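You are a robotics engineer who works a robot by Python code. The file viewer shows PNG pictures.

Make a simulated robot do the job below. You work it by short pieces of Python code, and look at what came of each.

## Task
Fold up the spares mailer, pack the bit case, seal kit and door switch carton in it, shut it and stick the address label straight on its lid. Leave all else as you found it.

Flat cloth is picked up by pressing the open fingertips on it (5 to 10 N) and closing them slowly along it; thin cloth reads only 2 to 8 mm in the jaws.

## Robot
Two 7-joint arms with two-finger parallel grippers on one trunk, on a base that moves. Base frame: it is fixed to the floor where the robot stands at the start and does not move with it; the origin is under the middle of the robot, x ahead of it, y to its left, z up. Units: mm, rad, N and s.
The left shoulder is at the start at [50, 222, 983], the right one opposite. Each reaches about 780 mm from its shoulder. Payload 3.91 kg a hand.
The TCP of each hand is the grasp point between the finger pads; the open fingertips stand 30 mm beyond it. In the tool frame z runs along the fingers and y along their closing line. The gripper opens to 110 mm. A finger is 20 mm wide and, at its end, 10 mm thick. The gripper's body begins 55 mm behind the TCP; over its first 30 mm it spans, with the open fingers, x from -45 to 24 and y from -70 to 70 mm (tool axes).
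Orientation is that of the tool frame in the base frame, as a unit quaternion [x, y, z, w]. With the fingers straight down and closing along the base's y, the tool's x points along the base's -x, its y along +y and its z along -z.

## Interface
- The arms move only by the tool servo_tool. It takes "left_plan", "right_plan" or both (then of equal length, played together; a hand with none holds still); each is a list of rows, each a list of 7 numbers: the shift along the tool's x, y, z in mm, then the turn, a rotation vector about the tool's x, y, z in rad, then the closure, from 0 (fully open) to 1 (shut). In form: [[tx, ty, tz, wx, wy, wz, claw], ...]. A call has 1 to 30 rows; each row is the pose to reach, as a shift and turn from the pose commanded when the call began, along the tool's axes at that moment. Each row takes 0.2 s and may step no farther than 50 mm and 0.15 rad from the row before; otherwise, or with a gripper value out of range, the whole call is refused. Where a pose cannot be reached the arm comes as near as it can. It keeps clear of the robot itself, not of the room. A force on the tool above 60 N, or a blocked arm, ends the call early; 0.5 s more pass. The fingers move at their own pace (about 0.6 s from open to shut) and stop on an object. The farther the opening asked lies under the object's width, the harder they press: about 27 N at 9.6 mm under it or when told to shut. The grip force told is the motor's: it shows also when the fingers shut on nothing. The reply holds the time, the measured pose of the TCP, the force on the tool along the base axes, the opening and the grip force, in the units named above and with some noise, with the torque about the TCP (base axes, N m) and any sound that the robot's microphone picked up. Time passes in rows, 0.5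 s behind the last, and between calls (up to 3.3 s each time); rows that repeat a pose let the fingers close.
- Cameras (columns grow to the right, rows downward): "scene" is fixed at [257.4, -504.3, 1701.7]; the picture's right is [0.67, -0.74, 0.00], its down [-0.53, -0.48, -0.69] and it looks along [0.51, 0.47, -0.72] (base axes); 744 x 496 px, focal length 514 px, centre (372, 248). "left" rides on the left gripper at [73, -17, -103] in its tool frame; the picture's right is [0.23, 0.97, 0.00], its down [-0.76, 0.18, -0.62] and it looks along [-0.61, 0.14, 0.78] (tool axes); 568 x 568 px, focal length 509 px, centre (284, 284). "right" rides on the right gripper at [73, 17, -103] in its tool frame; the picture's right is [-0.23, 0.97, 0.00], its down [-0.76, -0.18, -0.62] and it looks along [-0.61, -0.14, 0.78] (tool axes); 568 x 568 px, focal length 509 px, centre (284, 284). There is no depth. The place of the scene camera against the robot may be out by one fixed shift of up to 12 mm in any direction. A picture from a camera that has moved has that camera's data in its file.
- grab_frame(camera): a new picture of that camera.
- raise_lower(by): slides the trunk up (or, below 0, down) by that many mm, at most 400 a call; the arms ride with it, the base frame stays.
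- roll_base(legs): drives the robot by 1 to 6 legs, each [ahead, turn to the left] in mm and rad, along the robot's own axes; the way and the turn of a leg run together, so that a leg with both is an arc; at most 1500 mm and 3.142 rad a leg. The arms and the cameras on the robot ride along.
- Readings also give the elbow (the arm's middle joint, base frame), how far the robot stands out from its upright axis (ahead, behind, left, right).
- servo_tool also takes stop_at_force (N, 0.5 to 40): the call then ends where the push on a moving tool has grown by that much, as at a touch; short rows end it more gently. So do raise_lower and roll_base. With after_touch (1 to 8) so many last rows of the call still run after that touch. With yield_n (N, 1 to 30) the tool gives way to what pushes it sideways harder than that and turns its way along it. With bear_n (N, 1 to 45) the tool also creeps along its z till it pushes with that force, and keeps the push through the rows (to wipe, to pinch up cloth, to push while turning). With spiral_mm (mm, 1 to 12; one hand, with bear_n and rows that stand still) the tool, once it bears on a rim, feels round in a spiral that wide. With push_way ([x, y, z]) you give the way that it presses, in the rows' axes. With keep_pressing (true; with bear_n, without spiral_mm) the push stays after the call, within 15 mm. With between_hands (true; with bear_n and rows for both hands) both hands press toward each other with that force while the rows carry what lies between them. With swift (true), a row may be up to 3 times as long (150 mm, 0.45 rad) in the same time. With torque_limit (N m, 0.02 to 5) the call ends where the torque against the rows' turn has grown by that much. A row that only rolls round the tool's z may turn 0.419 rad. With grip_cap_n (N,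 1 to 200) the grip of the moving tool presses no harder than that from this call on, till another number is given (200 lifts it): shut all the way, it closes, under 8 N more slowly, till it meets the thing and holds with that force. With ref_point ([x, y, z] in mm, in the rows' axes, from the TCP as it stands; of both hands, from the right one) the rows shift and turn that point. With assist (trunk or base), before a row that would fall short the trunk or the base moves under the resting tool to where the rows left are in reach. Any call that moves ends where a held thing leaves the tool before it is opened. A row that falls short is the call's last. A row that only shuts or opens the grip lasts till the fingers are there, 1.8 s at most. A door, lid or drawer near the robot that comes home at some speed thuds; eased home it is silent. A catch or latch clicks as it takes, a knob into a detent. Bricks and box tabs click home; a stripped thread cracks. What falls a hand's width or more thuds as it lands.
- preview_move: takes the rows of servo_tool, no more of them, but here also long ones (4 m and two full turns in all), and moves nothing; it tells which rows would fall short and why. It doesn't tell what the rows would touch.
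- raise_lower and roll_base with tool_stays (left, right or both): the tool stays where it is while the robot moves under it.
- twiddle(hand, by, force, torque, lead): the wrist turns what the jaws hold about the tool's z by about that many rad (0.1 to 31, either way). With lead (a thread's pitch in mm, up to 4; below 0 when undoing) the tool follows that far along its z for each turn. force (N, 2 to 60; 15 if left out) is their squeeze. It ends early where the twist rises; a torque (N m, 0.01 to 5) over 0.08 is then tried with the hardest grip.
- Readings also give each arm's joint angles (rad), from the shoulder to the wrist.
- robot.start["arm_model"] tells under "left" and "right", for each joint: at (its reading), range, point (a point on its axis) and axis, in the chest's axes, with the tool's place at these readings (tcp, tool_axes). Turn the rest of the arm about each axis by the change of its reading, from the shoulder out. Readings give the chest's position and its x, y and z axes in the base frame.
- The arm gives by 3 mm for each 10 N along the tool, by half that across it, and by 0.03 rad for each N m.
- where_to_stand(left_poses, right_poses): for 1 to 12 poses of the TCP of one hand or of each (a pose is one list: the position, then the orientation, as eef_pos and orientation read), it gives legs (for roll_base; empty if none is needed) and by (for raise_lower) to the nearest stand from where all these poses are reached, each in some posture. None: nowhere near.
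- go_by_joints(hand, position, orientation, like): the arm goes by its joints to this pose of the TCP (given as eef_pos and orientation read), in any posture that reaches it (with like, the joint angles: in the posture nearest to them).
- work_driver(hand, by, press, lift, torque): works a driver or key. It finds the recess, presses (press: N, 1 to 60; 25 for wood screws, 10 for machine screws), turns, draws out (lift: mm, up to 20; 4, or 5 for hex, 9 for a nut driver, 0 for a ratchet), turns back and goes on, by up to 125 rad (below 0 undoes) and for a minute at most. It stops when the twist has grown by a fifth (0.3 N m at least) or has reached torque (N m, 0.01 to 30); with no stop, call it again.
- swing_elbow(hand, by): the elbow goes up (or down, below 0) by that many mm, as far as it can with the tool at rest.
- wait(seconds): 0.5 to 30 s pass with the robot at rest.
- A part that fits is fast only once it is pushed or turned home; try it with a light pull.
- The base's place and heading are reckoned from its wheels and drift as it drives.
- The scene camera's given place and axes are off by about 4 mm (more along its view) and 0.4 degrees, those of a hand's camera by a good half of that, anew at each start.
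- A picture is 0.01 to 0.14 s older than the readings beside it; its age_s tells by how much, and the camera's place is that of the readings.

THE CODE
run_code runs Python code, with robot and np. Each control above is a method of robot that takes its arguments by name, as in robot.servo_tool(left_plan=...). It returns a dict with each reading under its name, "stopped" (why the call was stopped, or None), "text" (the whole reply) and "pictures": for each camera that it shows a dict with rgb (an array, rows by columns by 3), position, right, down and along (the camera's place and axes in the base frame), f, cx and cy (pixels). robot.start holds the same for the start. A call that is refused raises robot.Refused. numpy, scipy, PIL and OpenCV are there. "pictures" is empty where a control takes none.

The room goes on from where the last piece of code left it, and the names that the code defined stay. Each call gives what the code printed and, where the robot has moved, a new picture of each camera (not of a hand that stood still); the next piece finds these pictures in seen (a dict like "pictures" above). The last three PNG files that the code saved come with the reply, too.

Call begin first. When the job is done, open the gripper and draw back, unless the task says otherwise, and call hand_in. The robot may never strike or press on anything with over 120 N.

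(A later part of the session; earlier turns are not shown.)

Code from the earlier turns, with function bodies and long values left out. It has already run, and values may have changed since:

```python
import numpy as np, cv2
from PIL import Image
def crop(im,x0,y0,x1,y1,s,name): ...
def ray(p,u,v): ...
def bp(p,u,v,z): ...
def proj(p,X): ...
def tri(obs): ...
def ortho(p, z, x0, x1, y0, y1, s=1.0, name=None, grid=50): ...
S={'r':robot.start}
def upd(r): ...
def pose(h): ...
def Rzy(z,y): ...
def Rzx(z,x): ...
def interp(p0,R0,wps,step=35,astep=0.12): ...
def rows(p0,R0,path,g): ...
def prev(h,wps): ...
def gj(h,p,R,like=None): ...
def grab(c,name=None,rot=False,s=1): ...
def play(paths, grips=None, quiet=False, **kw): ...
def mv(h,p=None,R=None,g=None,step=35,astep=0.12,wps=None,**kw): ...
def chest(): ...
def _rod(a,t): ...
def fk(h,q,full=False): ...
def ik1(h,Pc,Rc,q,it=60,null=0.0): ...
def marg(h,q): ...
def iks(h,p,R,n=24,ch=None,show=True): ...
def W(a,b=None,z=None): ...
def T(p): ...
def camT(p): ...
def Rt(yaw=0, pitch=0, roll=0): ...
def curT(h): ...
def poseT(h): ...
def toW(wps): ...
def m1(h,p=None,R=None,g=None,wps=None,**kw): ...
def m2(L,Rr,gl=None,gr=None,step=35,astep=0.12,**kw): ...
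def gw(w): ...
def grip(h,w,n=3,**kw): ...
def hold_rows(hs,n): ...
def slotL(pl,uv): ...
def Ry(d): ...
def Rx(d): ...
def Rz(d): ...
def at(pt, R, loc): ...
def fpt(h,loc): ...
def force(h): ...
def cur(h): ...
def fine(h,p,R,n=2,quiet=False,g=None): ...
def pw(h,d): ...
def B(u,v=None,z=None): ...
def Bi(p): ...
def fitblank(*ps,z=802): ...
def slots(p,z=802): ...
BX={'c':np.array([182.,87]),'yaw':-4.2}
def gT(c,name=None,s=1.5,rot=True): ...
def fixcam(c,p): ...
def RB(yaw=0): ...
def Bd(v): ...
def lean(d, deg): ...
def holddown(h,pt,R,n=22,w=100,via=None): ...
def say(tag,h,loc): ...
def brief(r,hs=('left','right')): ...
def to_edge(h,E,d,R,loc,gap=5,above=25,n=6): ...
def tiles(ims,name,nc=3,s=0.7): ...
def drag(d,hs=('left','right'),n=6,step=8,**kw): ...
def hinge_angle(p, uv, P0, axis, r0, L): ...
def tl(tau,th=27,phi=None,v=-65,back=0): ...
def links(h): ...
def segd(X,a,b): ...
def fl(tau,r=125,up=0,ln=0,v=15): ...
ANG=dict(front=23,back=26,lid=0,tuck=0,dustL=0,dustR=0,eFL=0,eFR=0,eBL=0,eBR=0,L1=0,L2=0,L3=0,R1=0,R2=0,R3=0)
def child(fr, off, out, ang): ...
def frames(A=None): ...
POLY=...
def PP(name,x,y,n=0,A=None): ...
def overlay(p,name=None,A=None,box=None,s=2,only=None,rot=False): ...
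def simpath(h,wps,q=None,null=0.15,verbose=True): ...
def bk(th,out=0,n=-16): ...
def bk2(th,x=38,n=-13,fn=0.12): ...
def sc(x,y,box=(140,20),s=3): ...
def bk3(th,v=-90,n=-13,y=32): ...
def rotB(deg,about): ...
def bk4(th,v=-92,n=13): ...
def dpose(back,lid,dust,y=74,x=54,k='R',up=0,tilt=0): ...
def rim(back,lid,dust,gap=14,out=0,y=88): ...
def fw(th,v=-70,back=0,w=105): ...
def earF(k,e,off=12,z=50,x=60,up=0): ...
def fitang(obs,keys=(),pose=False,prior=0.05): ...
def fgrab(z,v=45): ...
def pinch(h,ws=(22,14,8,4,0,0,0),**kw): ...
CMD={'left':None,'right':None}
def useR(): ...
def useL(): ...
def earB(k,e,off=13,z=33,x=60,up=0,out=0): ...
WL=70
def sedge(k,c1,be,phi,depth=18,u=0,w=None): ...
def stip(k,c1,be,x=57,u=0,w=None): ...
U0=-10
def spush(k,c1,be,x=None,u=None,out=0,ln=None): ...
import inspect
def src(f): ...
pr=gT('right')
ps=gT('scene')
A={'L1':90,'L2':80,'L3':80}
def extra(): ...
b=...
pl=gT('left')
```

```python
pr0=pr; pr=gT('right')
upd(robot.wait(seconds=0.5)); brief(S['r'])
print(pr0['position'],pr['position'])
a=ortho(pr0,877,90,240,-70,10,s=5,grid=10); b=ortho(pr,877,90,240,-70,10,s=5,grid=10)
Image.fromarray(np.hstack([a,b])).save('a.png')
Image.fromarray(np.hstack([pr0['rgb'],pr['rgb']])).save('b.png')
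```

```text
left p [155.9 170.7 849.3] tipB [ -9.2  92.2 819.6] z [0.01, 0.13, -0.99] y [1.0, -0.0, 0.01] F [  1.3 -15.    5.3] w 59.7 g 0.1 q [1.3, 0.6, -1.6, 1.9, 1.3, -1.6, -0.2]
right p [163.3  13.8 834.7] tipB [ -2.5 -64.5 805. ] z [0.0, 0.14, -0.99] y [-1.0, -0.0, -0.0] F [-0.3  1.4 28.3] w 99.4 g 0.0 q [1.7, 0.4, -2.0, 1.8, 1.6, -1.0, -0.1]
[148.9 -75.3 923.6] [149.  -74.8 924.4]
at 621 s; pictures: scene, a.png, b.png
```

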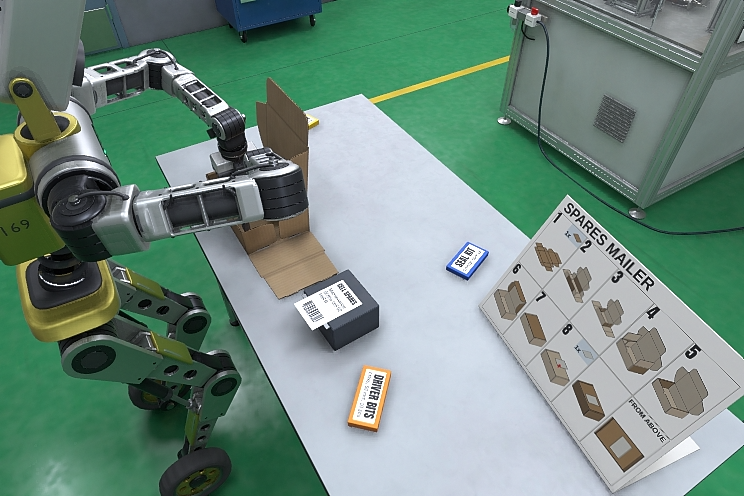

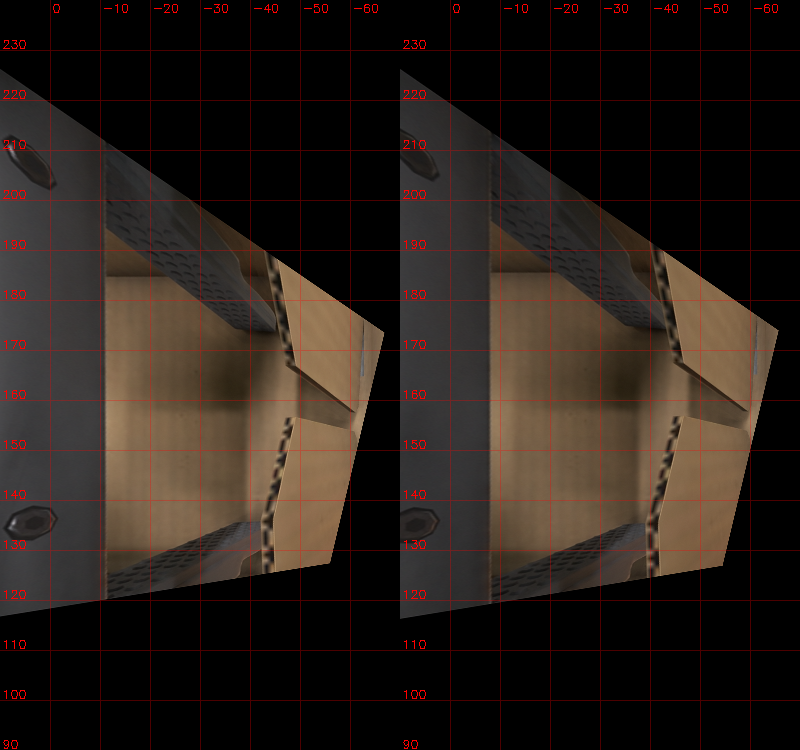

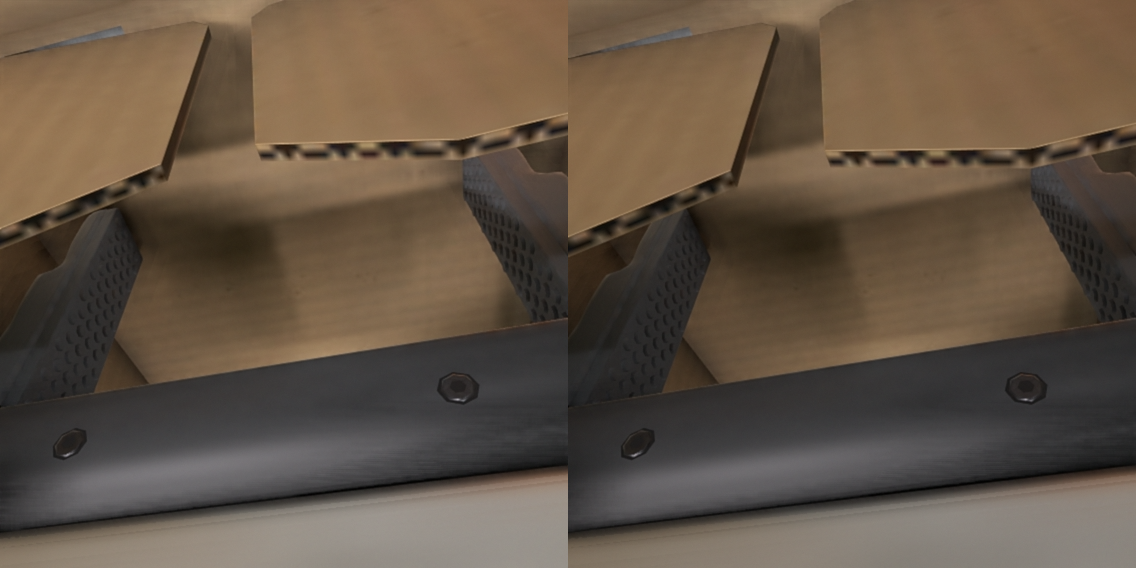

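```python
BX['c']=BX['c']+[0,3.3]
R=lean(Bd([0,1,0]),9)*RB(-90); loc=[10,0,30]
m1('left',wps=[at(B(U0,93,820),R,loc),at(B(U0,89,809),R,loc)],step=4,quiet=True); say('off','left',loc); print(force('right'))
CMD['right']=None
play(hold_rows(('right',),6),bear_n=38,keep_pressing=True,push_way=pw('right',[0,0,-1]))
for v in (94,97,100,103,106,109,112,115,118,121):
    m1('left',*at(B(U0,v,809+(v-94)*0.08),R,loc),step=3,quiet=True); say(f'v{v}','left',loc); print('   ',extra(),force('right'),Bi(fpt('right',[0,0,30])))
    if abs(force('left')[1])>22 or extra(): break
```

```text
off B [ -9.6  89.8 809.5] F [-0.1 -2.2  0.6] w 59.7 g 0.0 
[-0.8 -0.  28.1]
right p [163.3  14.  834.6] tipB [ -2.5 -67.7 804.9] z [-0.0, 0.14, -0.99] y [-1.0, -0.0, 0.0] F [-2.5 -1.7 37.1] w 99.4 g 0.0 q [1.7, 0.4, -2.0, 1.8, 1.6, -1.0, -0.1]
v94 B [ -9.2  94.6 809.9] F [ 0.1 -0.5  0.3] w 59.7 g 0.0 
    [] [-2.9 -2.2 37.4] [ -2.5 -67.7 804.9]
v97 B [ -9.2  96.8 810.3] F [ 0.5 -4.8  1.6] w 59.7 g 0.0 
    [] [-2.3 -2.5 38.2] [ -2.5 -67.7 804.9]
v100 B [-10.   95.5 812.9] F [  0.7 -10.2   3.5] w 59.7 g 0.2 
    [] [-2.3  0.  37.5] [ -2.4 -67.6 804.9]
v103 B [-10.1  95.8 812. ] F [  0.7 -14.3   4. ] w 59.7 g 0.1 
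    [] [-2.8  0.6 37. ] [ -2.4 -67.6 805. ]
v106 B [ -9.1 100.  813.2] F [ -0.4 -14.3   4.9] w 59.7 g 0.0 
    [] [-1.5  0.6 37.4] [ -2.4 -67.3 805. ]
v109 B [ -9.9 102.1 814.4] F [  0.6 -16.7   4.6] w 59.7 g 0.0 
    [] [-2.4  0.2 38.1] [ -2.4 -67.1 805. ]
v112 B [-10.2 104.7 813.2] F [ -0.4 -16.4   4.2] w 59.7 g 0.3 
    [] [-1.7  1.9 37.3] [ -1.8 -66.  803.9]
v115 B [ -9.4 107.1 813.3] F [ -0.1 -17.5   2.8] w 59.7 g 0.0 
    [] [-1.2  1.4 38.5] [ -1.8 -65.9 803.9]
v118 B [ -8.5 110.2 815.2] F [  0.3 -17.9   2.7] w 59.7 g 0.0 
    [] [-1.1  1.6 38.5] [ -1.7 -65.4 803.9]
v121 B [ -9.5 114.9 815.5] F [ -0.1 -17.7   2.5] w 59.7 g 0.1 
    [] [-1.   3.5 38.4] [ -0.2 -65.4 803.4]
at 631 s; pictures: scene, left
```

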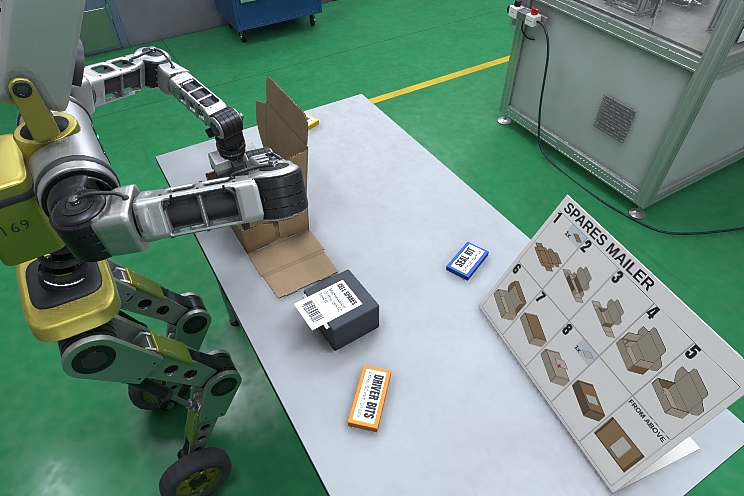

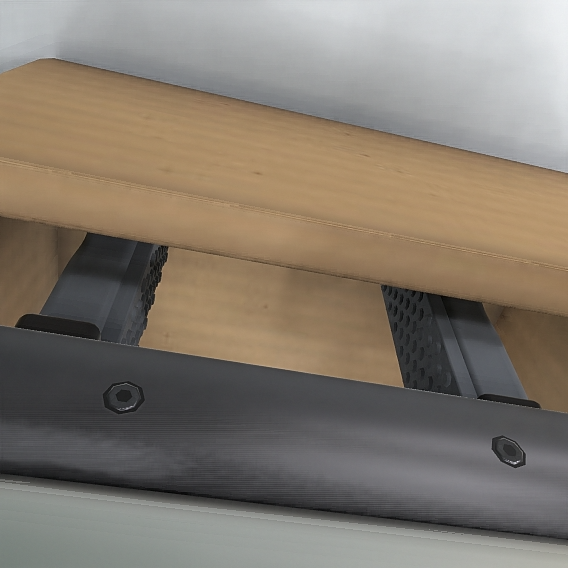

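```python
for v in (123,125,127,129,131):
    m1('left',*at(B(U0,v,811),R,loc),step=3,quiet=True); say(f'v{v}','left',loc); print('   ',extra(),force('right'),Bi(fpt('right',[0,0,30])))
    if abs(force('left')[1])>24 or extra(): break
pl=gT('left'); overlay(pl,'a.png',{'L1':90,'L2':90,'L3':90},s=1.5,only=['floor','L1','L3','front','back'])
```

```text
v123 B [ -8.7 116.6 813.1] F [ -0.3 -16.1   1.8] w 59.7 g 0.0 
    [] [-1.   2.9 37.1] [ -0.2 -65.2 803.4]
v125 B [ -8.7 120.2 811.8] F [ -0.1 -13.1   0.4] w 59.7 g 0.1 
    [] [-1.3  3.2 38.6] [ -0.2 -65.  803.4]
v127 B [ -8.9 120.2 811.9] F [  1.1 -16.4  -0.6] w 59.7 g 0.2 
    [] [-2.5  3.8 38.9] [ -0.2 -65.  803.4]
v129 B [-10.2 120.9 812.4] F [ -0.3 -19.9  -0.4] w 59.7 g 0.0 
    [] [-0.9  5.6 38.5] [ -0.2 -64.9 803.4]
v131 B [-10.2 122.  813. ] F [  0.4 -21.4   0.6] w 59.7 g 0.1 
    [] [-0.6  7.8 38.5] [ -0.4 -64.2 804. ]
at 633 s; pictures: scene, left, a.png
```

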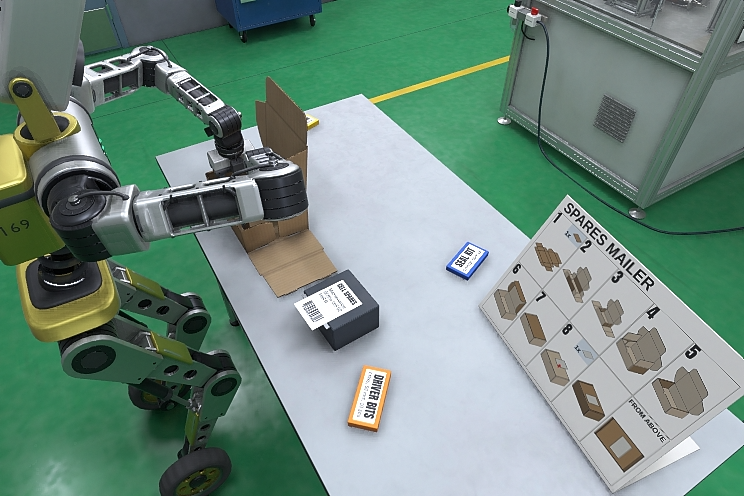

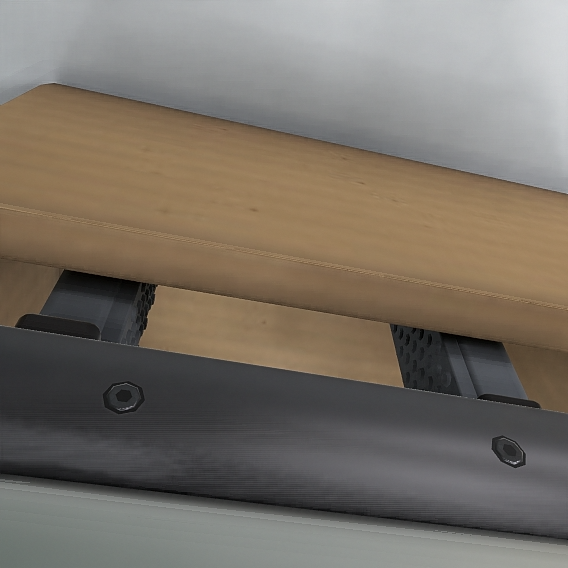

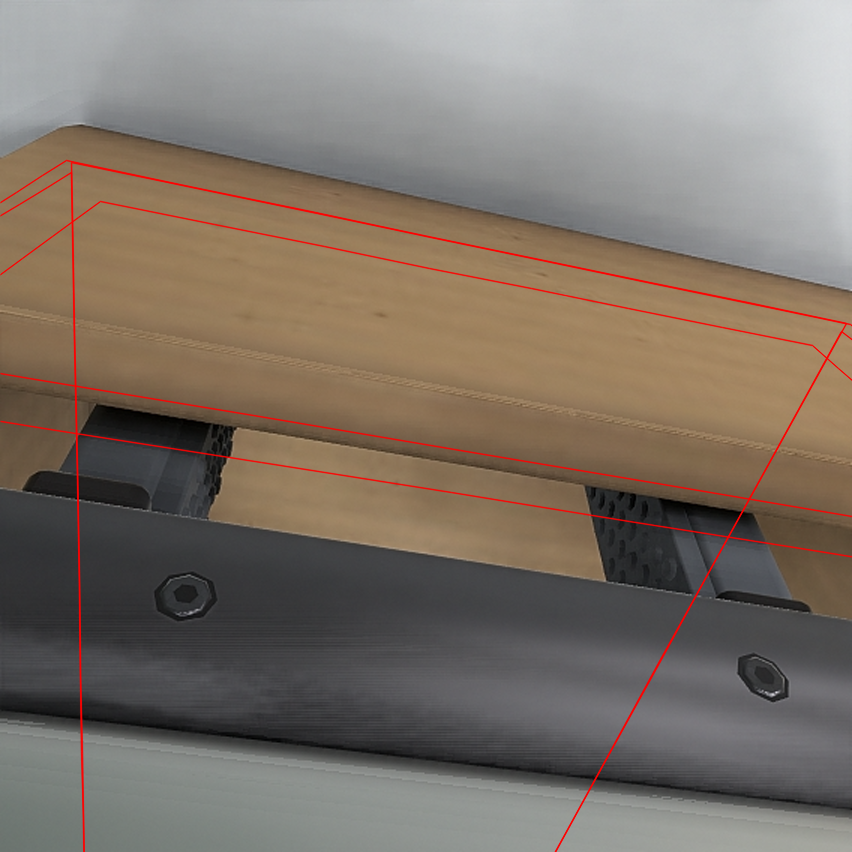

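```python
print(S['r']['text'])
BX['c']=BX['c']+[0,3.5]
for v in (121,117,113,109,104,95,80):
    m1('left',*at(B(U0,v,811),R,loc),step=4,quiet=True); say(f'v{v}','left',loc); print('   ',extra(),force('right'),Bi(fpt('right',[0,0,30])))
pl=gT('left'); overlay(pl,'a.png',{'L1':90,'L2':90,'L3':90},s=1.5,only=['floor','L1','L3','front','back'])
```

```text
t: 633.4
left_eef_pos: [824.9, 485.4, 841.6]
left_orientation: [0.803, 0.593, 0.051, -0.033]
left_contact_force: [-5.9, -20.6, 0.6]
left_wrist_torque: [-0.58, 0.17, 0.17]
left_width: 59.7
left_finger_force: 0.1
left_joint angles: [1.347, 0.663, -1.663, 1.965, 1.283, -1.546, -0.253]
left_elbow: [809.9, 751.4, 1075.1]
right_eef_pos: [783.1, 312.9, 833.6]
right_orientation: [-0.593, 0.801, 0.045, 0.062]
right_contact_force: [1.7, 7.6, 38.5]
right_still pressing with: 38
right_wrist_torque: [0.15, 0.41, -0.09]
right_width: 99.4
right_finger_force: 0.2
right_joint angles: [1.648, 0.394, -2.037, 1.834, 1.55, -0.981, -0.14]
right_elbow: [649.5, 55.6, 1143.8]
left joints allow a turn about the tool's z of: [2.793, -3.491]
trunk travel left (down, up): [-373.0, 109.0]
robot x, y, heading: [423.6, 458.1, -0.28]
stands out: [450.0, 293.0, 449.0, 386.0]
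chest position: [420.6, 456.2, 1131.0]
chest axes: [[0.9591, -0.2832, 0.0024], [0.2831, 0.9591, 0.0009], [-0.0026, -0.0002, 1.0]]
v121 B [ -9.5 118.  811.3] F [ 0.4 -9.1  0.9] w 59.7 g 0.0 
    [] [-1.8  4.9 39.4] [ -0.4 -67.7 803.8]
v117 B [ -9.3 117.8 811.5] F [-0.1 -1.7 -0.3] w 59.7 g 0.0 
    ['heard: click, click'] [-0.5  4.  38.8] [ -0.4 -67.7 803.8]
v113 B [ -9.8 115.  812.4] F [ 0.3 -0.2 -0.3] w 59.7 g 0.1 
    [] [-1.   5.  37.8] [ -0.4 -67.7 803.8]
v109 B [ -9.9 109.7 811.3] F [-0.8 -0.9  0.1] w 59.7 g 0.0 
    [] [ 0.2  4.9 38.5] [ -0.4 -67.7 803.8]
v104 B [ -9.6 105.7 809.7] F [-0.4  0.7  0. ] w 59.7 g 0.0 
    [] [-0.2  4.7 38.6] [ -0.4 -67.7 803.8]
v95 B [-10.5  97.1 811.6] F [ 0.3 -0.3  0.1] w 59.7 g 0.1 
    [] [-0.7  5.1 37.5] [ -0.4 -67.7 803.8]
v80 B [ -9.9  80.6 812. ] F [-0.5  0.   0.8] w 59.7 g 0.1 
    [] [-1.   4.9 37.7] [ -0.4 -67.7 803.8]
at 639 s; pictures: scene, left, a.png
```

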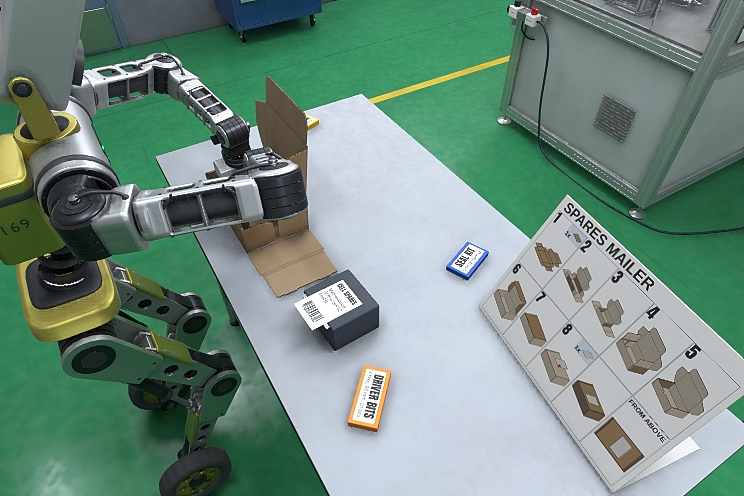

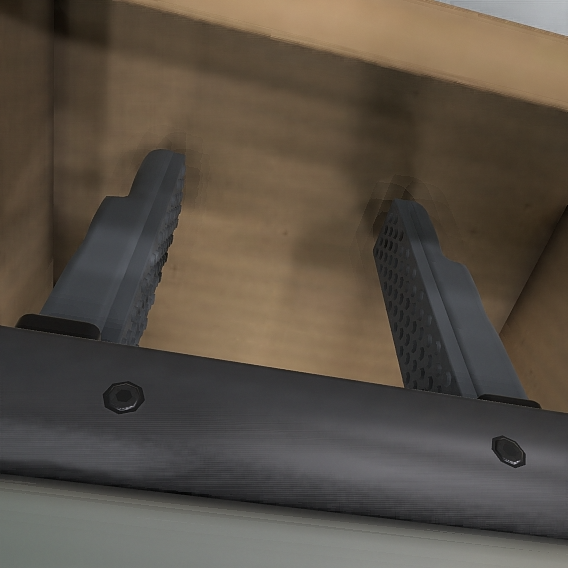

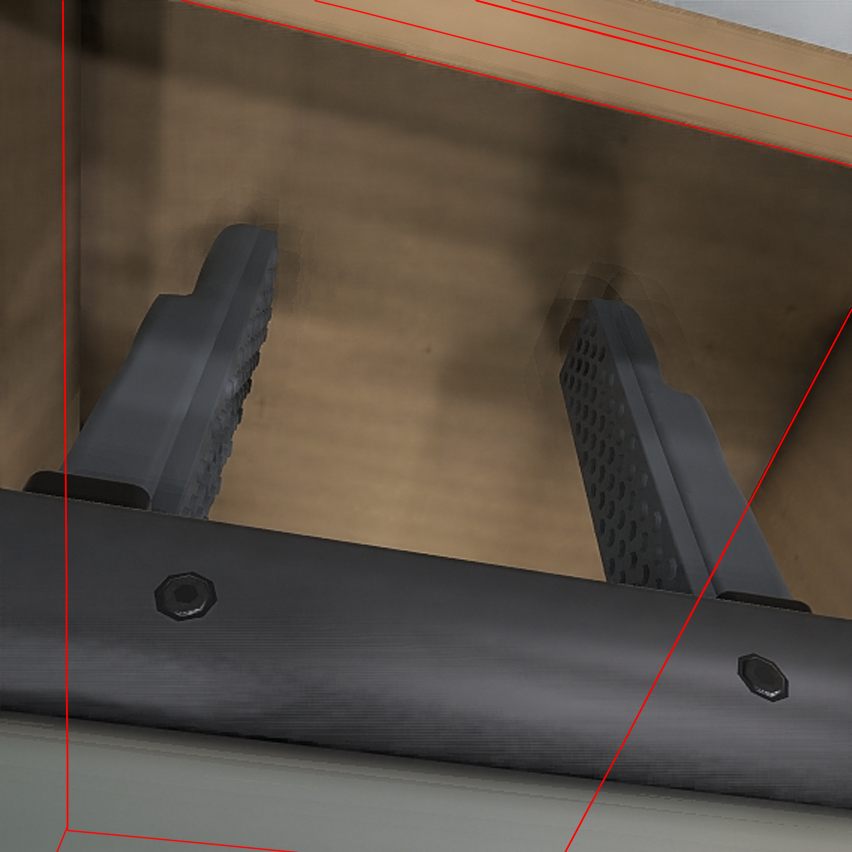

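```python
ANG.update({'L1':90,'L2':90,'L3':90})
print({k:np.round(np.array(v),0).tolist() for k,v in POLY.items() if k in('dustR','tuck','lid','R3','front')})
# right hand off first, a little
CMD['right']=None
p,R=curT('right'); m1('right',p+[0,0,12],R,step=6,quiet=True)
holddown('left',B(-3,62,802),lean(Bd([0,-1,0]),8)*RB(-90),w=100,n=28)
p,R=curT('right')
m1('right',wps=[(p+[0,0,75],R),(p+[-45,0,110],R),(p+[-60,-120,130],RB(90))],g=gw(40),step=20)
pr=gT('right'); ps=gT('scene')
overlay(ps,'a.png',box=(130,60,400,330),s=4)
overlay(pr,'b.png',s=1.5)
```

```text
{'front': [[0, -123], [76, -123], [76, 123], [0, 123]], 'lid': [[0.0, -116.0], [158.0, -116.0], [158.0, 116.0], [0.0, 116.0]], 'tuck': [[0, -116], [55, -116], [68, -104], [68, 104], [55, 116], [0, 116]], 'dustR': [[0, 1], [15, 4], [31, 12], [46, 28], [70, 63], [70, 121], [4, 149], [0, 149]], 'R3': [[0, -78], [76, -75], [76, 75], [0, 78]]}
left p [161.5 156.6 833.5] tipB [ -3.9  63.3 803.8] z [0.0, -0.13, -0.99] y [1.0, 0.0, 0.0] F [-2.2  3.2 25.9] w 99.9 g 0.1 q [1.3, 0.7, -1.6, 1.9, 1.3, -1.3, -0.3]
right p [ 103.8 -107.4  958.5] tipB [ -62.5 -196.9  928.5] z [-0.0, -0.01, -1.0] y [-1.0, -0.0, 0.0] F [0.8 1.  0.6] w 40.2 g 0.1 q [2.0, 0.8, -2.0, 2.3, 1.8, -1.3, -0.2]
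at 648 s; pictures: scene, right, left, a.png, b.png
```

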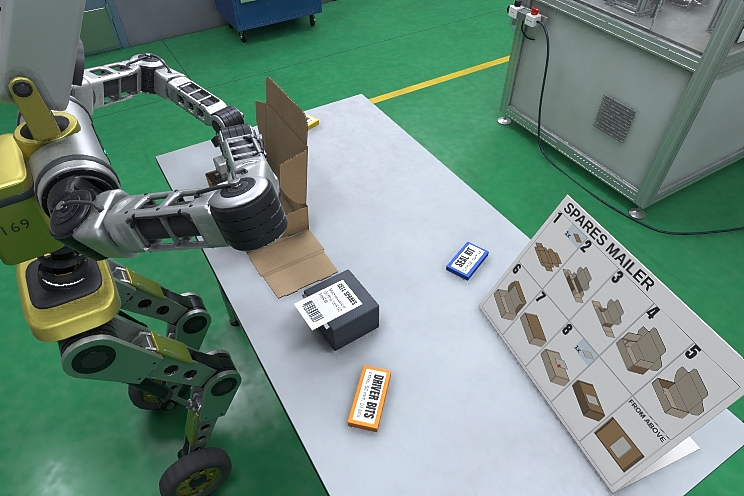

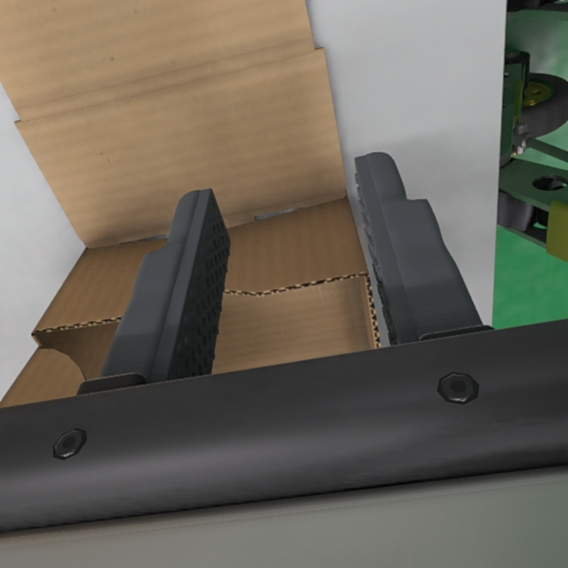

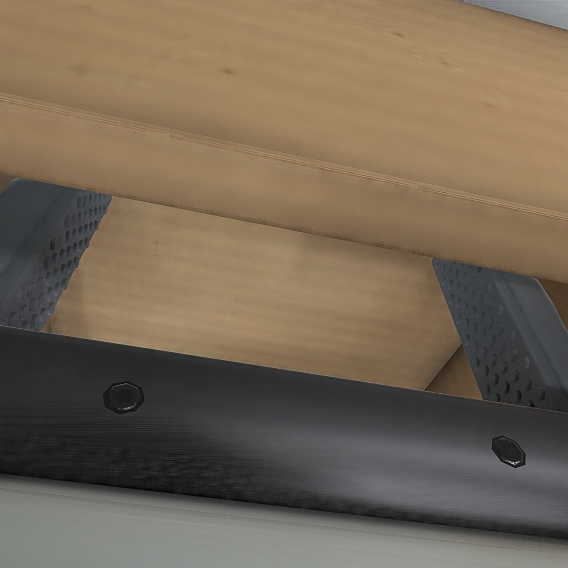

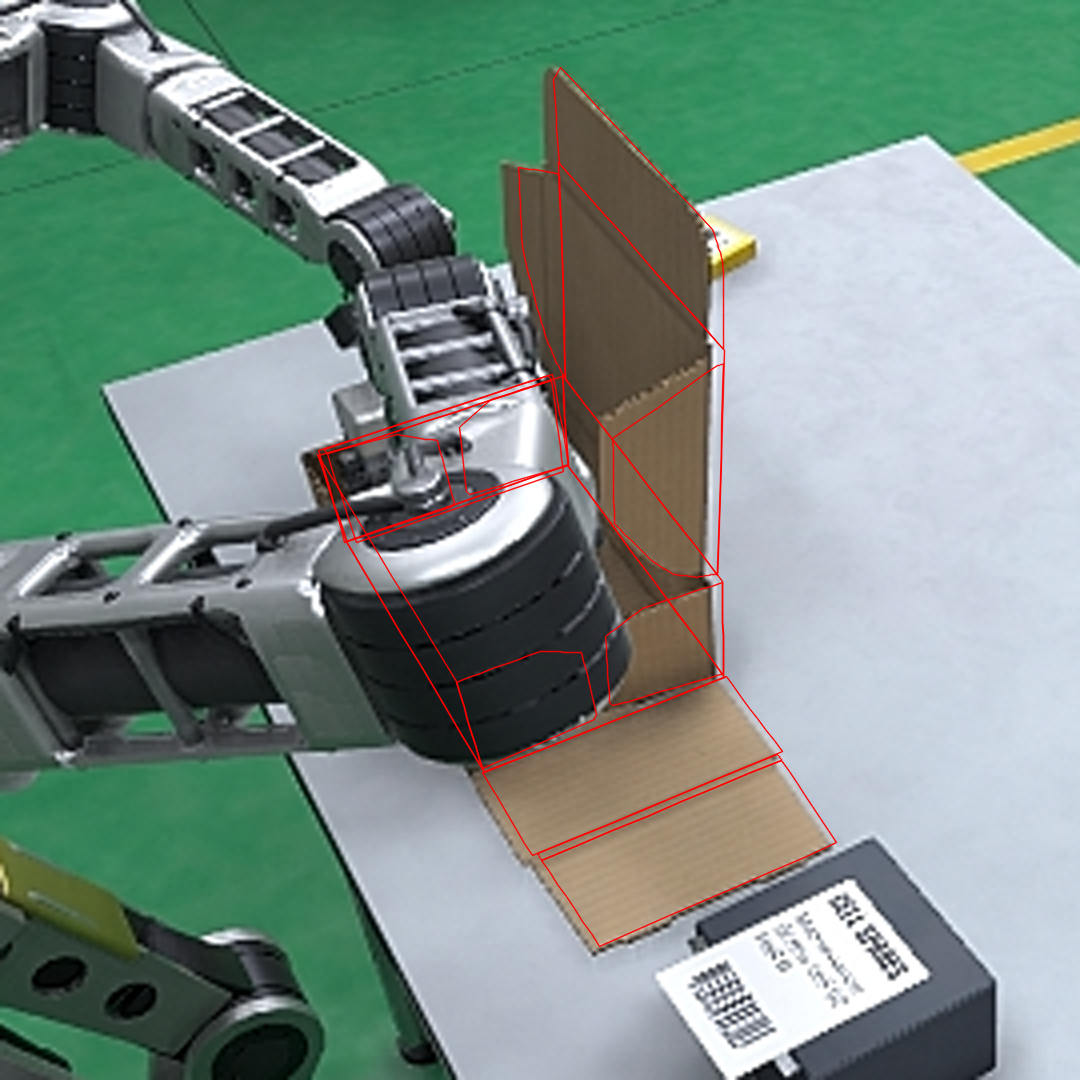

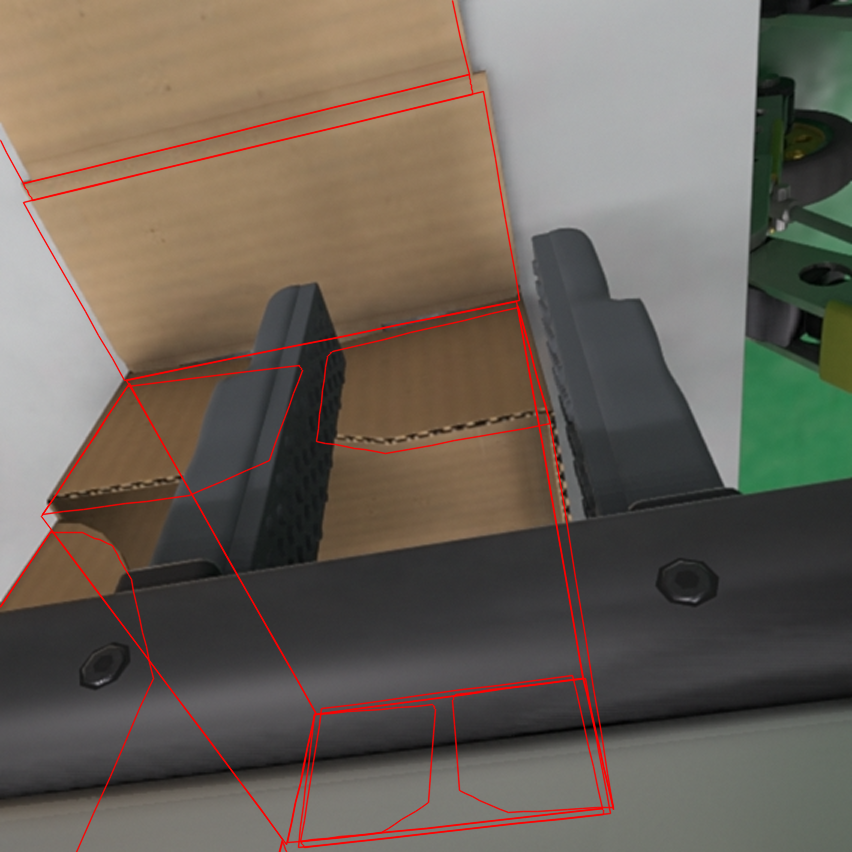

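```python
useR()
ANG.update({'back':87,'lid':-3})
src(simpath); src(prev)
p,R=curT('right')
w1=[(p+[0,-10,150],RB(45)),dpose(87,-3,85,y=185,x=55)]
print(simpath('right',w1+[dpose(87,-3,85,y=80,x=55)]+[dpose(87,-3,d,y=80,x=55) for d in (60,30,0,-35)]))
print(prev('right',toW(w1+[dpose(87,-3,85,y=80,x=55)]+[dpose(87,-3,d,y=80,x=55) for d in (60,30,0,-35)])))
```

```text
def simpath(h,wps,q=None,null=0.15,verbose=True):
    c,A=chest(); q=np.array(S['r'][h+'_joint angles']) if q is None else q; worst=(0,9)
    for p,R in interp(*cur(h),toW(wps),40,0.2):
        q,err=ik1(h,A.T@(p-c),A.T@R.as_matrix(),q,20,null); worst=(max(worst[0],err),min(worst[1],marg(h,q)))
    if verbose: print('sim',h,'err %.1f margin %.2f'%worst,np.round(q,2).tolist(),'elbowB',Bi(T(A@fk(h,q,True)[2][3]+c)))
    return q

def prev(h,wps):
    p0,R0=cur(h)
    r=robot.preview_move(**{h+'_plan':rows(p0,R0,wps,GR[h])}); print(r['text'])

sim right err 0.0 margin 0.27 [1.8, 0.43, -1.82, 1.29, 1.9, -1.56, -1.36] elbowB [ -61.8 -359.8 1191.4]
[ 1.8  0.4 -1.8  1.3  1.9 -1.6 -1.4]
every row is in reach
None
at 648 s; pictures: scene
```

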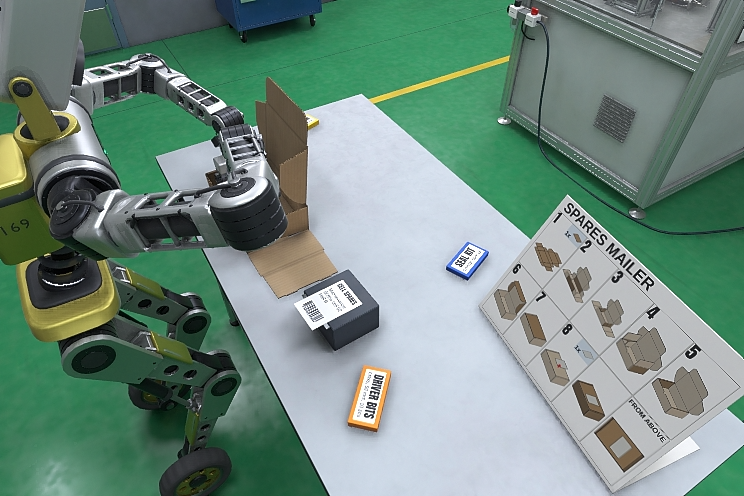

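```python
m1('right',wps=w1,g=gw(40),step=25)
pr=gT('right'); overlay(pr,'b.png',s=1.5,only=['dustR','lid','tuck','back'])
```

```text
right p [ 214.9  -39.3 1089.6] tipB [  47.7 -123.2 1059.8] z [-0.11, -0.01, -0.99] y [-0.09, 1.0, -0.0] F [-1.  -0.9  1. ] w 40.2 g 0.0 q [2.2, 0.4, -2.0, 1.5, 2.2, -1.6, 0.9]
at 651 s; pictures: scene, right, b.png
```

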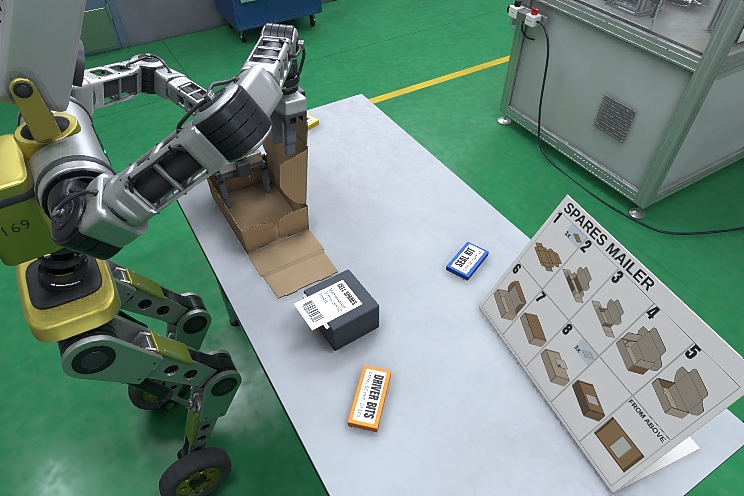

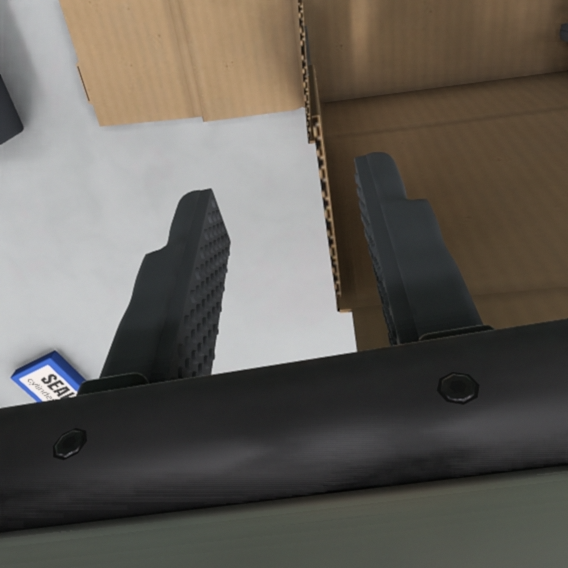

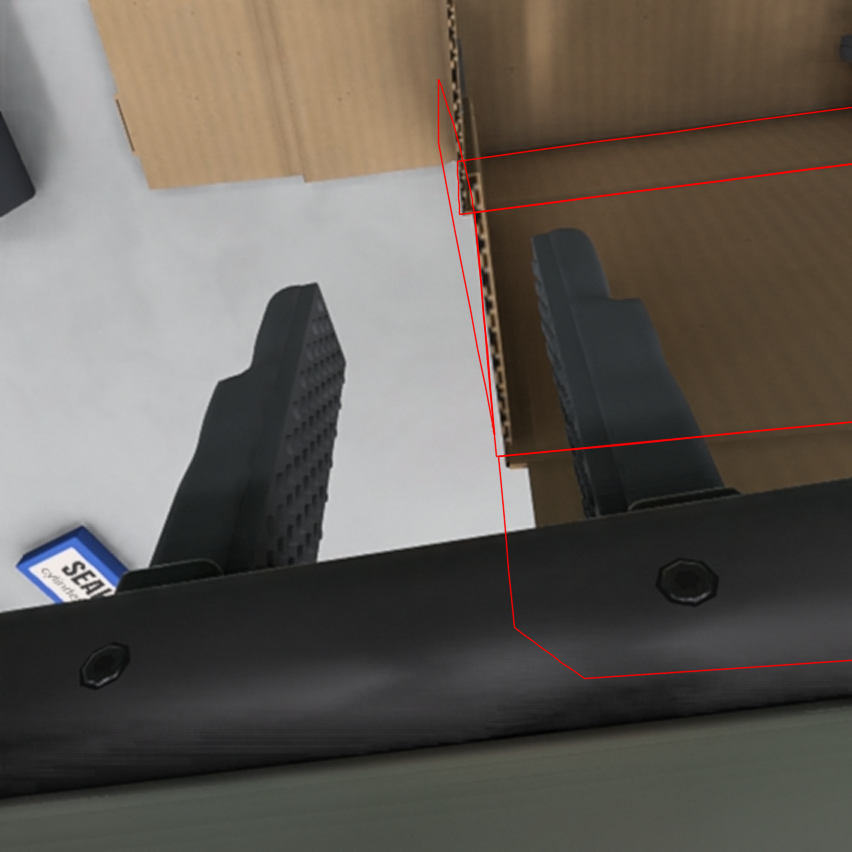

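```python
off=np.array([1,2,0])
def dp(d,y=82,x=55):
    p,R=dpose(87,-3,d,y=y,x=x); return p+off,R
m1('right',wps=[dp(89,160),dp(89)],step=15)
pinch('right',ws=(22,14,9,6,4,4))
for d in (60,30,0,-20,-38):
    m1('right',wps=[dp(d+10),dp(d)],step=10,astep=0.12,quiet=True); say(f'd{d}','right',[0,0,30])
grip('right',40,quiet=True)
m1('right',wps=[dp(-20)],step=10,quiet=True); say('rel','right',[0,0,30])
pr=gT('right'); overlay(pr,'b.png',{'dustR':-15},s=1.5,only=['dustR','lid','tuck','back'])
```

```text
right p [204.2 -35.9 988.7] tipB [  37.  -119.8  958.9] z [-0.11, -0.02, -0.99] y [-0.02, 1.0, -0.01] F [ 0.8 -0.1  0.6] w 40.2 g 0.0 q [2.1, 0.4, -2.1, 1.7, 2.1, -1.3, 1.0]
right p [203.9 -35.6 988.5] tipB [  36.8 -119.3  958.7] z [-0.11, -0.01, -0.99] y [-0.02, 1.0, -0.01] F [-1.1  1.3  0.3] w 5.0 g 3.7 q [2.1, 0.4, -2.1, 1.7, 2.1, -1.3, 1.0]
d60 B [  44.  -145.3  956.9] F [ 0.1  2.1 -0.5] w 4.3 g 2.3 
right p [222.6 -75.3 985.8] tipB [  55.2 -159.   956. ] z [-0.11, -0.01, -0.99] y [-0.74, 0.66, 0.08] F [-1.  -1.1  1.8] w 3.5 g 1.4 q [2.0, 0.5, -2.0, 1.6, 2.0, -1.4, 0.2]
['stopped in row 5 (right hand): the held thing left the tool; the commanded pose is now the measured one']
d30 B [  55.2 -159.   956. ] F [-1.  -1.1  1.8] w 3.5 g 1.4 STOP
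d0 B [  94.5 -170.8  958.7] F [-0.1 -1.6 -0.4] w 4.4 g 2.1 
d-20 B [ 112.9 -167.   957.9] F [ 1.7 -2.6 -0.7] w 4.2 g 2.6 
d-38 B [ 127.3 -157.1  957. ] F [ 0.7 -1.5  0.6] w 4.1 g 2.3 
rel B [ 111.5 -166.6  957.2] F [ 0.9  0.7 -0.1] w 39.8 g 0.1
at 664 s; pictures: scene, right, b.png
```

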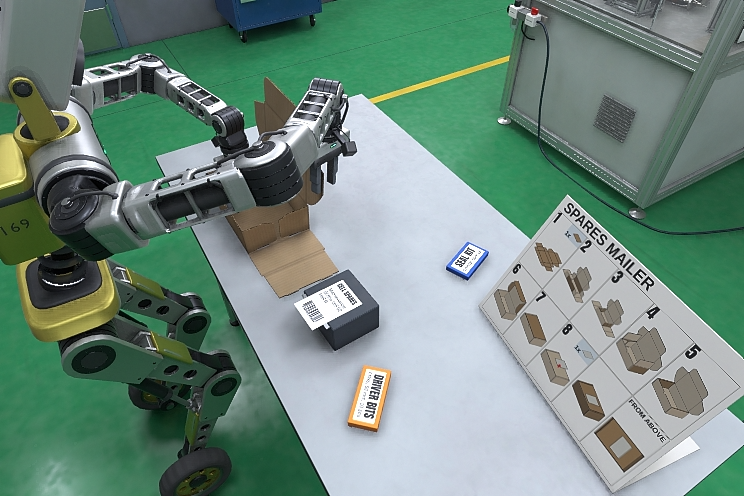

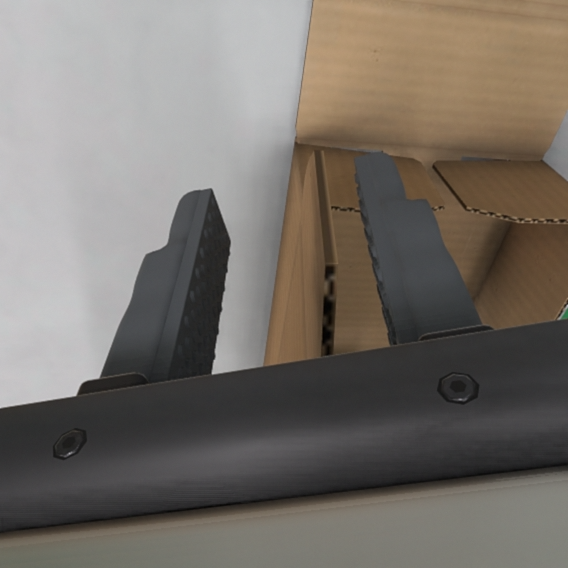

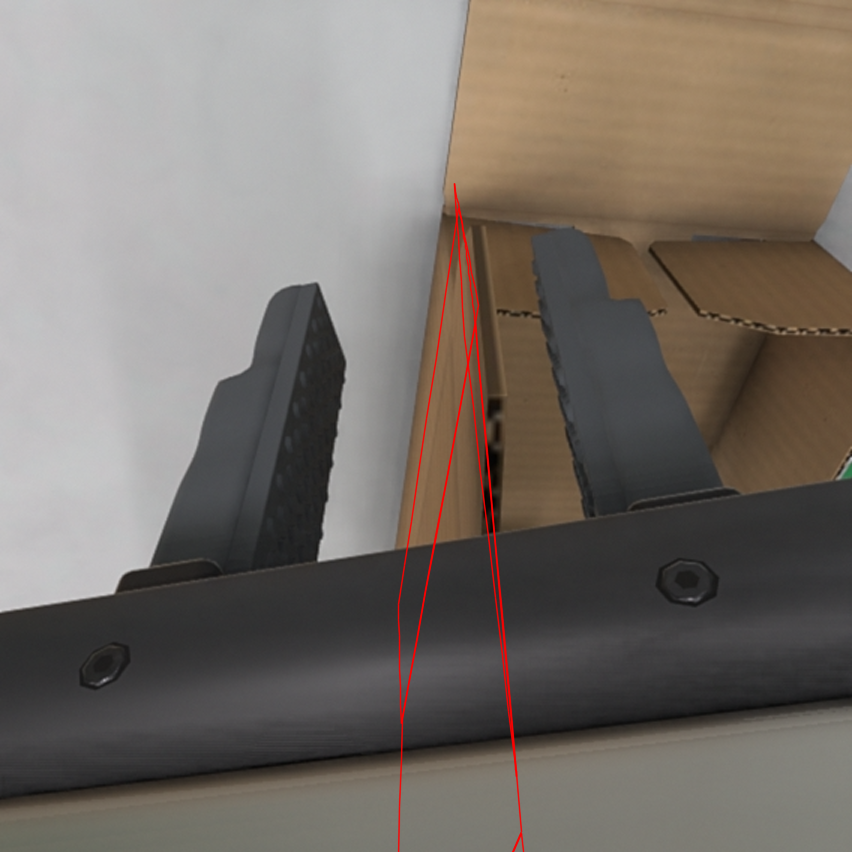

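```python
ANG['dustR']=-14
print(WL,U0)
m1('right',wps=[dp(-18,x=100)],step=15,quiet=True)
s=-1; d=Bd([0,1,0]); RL=lean(d,3)*RB(0); loc=[0,s*35,30]; WL=70
p,R=curT('right')
wps=[(np.r_[B(20,-270,0)[:2],990],RB(60)),at(B(0,-287,880),RL,loc)]
simpath('right',wps)
m1('right',wps=wps,g=gw(70),step=25)
pr=gT('right'); overlay(pr,'b.png',s=1.5,only=['R1','R3','floor'])
ortho(pr,803,60,280,-300,-30,s=3,name='a.png',grid=20);
```

```text
70 -10
sim right err 0.0 margin 0.45 [1.71, 1.02, -1.84, 2.06, 1.59, -1.36, 1.03] elbowB [-161.6 -497.9 1149.4]
right p [ 164.4 -169.3  912.6] tipB [   0.2 -251.   882.6] z [0.0, 0.05, -1.0] y [-0.0, 1.0, 0.05] F [-0.5  0.4  0.5] w 69.8 g 0.1 q [2.0, 1.0, -2.1, 2.1, 1.7, -1.2, 1.0]
at 669 s; pictures: scene, right, b.png, a.png
```

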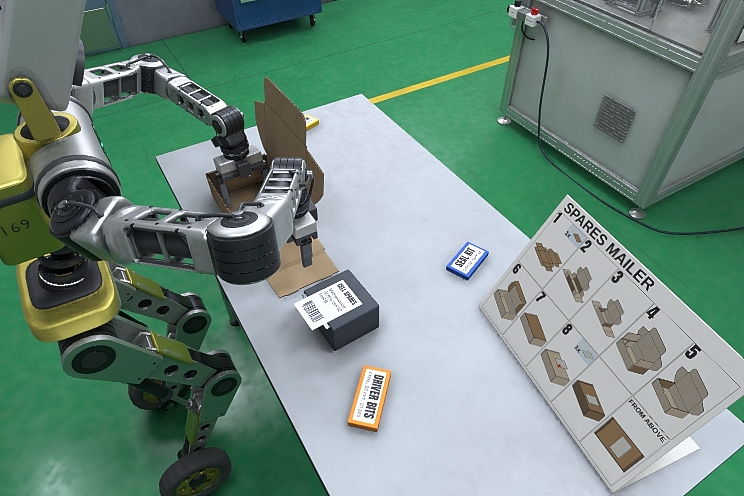

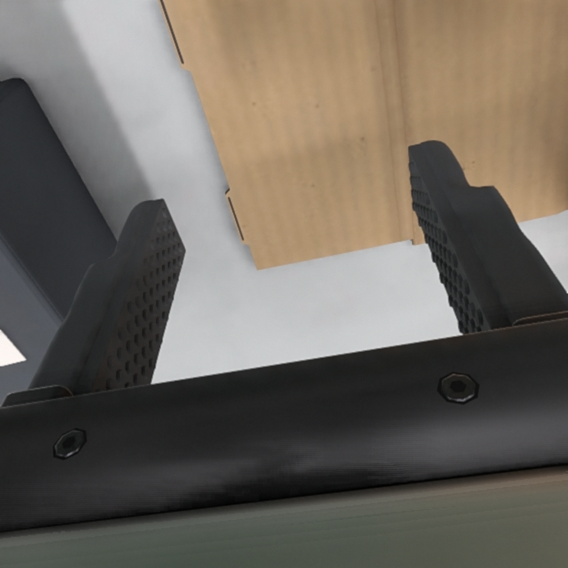

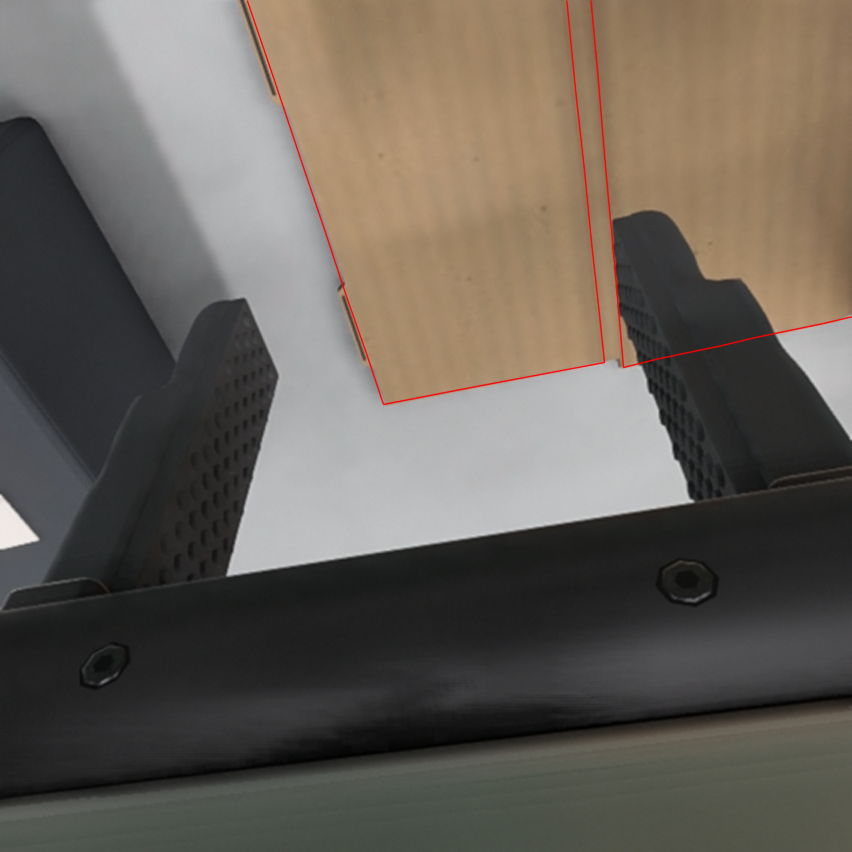

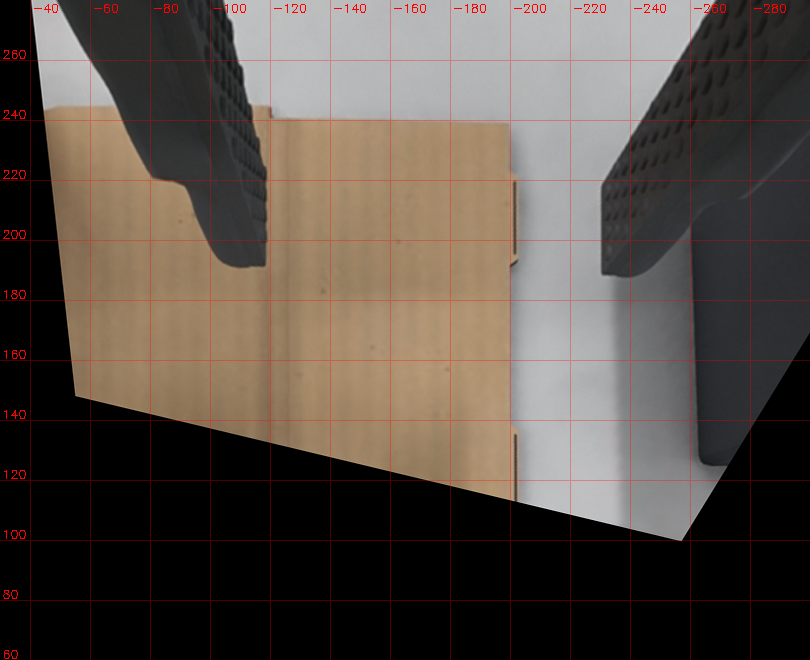

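```python
to_edge('right',B(0,-283,0),d,RL,loc,gap=5,above=14,n=9)
p0,R0=curT('right')
zs=(3,7,12,17,22,27,32,36)
path=toW([(p0+[0,0,z]+d*z*z/170,R0) for z in zs])
play({'right':path},bear_n=9,push_way=pw('right',d),keep_pressing=True,quiet=True); say('lift','right',loc); print(force('left'))
pr=gT('right'); overlay(pr,'b.png',{'R1':2,'R2':13,'R3':13},s=1.5,only=['R1','R3','floor'])
```

```text
table B [   0.2 -288.2  800.4] F [-1.  -0.4  1.6] w 69.8 g 0.1 STOP
edge B [   0.5 -279.3  800.9] F [-0.3 -9.1  0.1] w 71.7 g 4.5 
lift B [   1.3 -273.2  837. ] F [ 1.1 -4.9  1.1] w 71.0 g 3.0 
[-2.3  3.1 27. ]
at 678 s; pictures: scene, right, b.png
```

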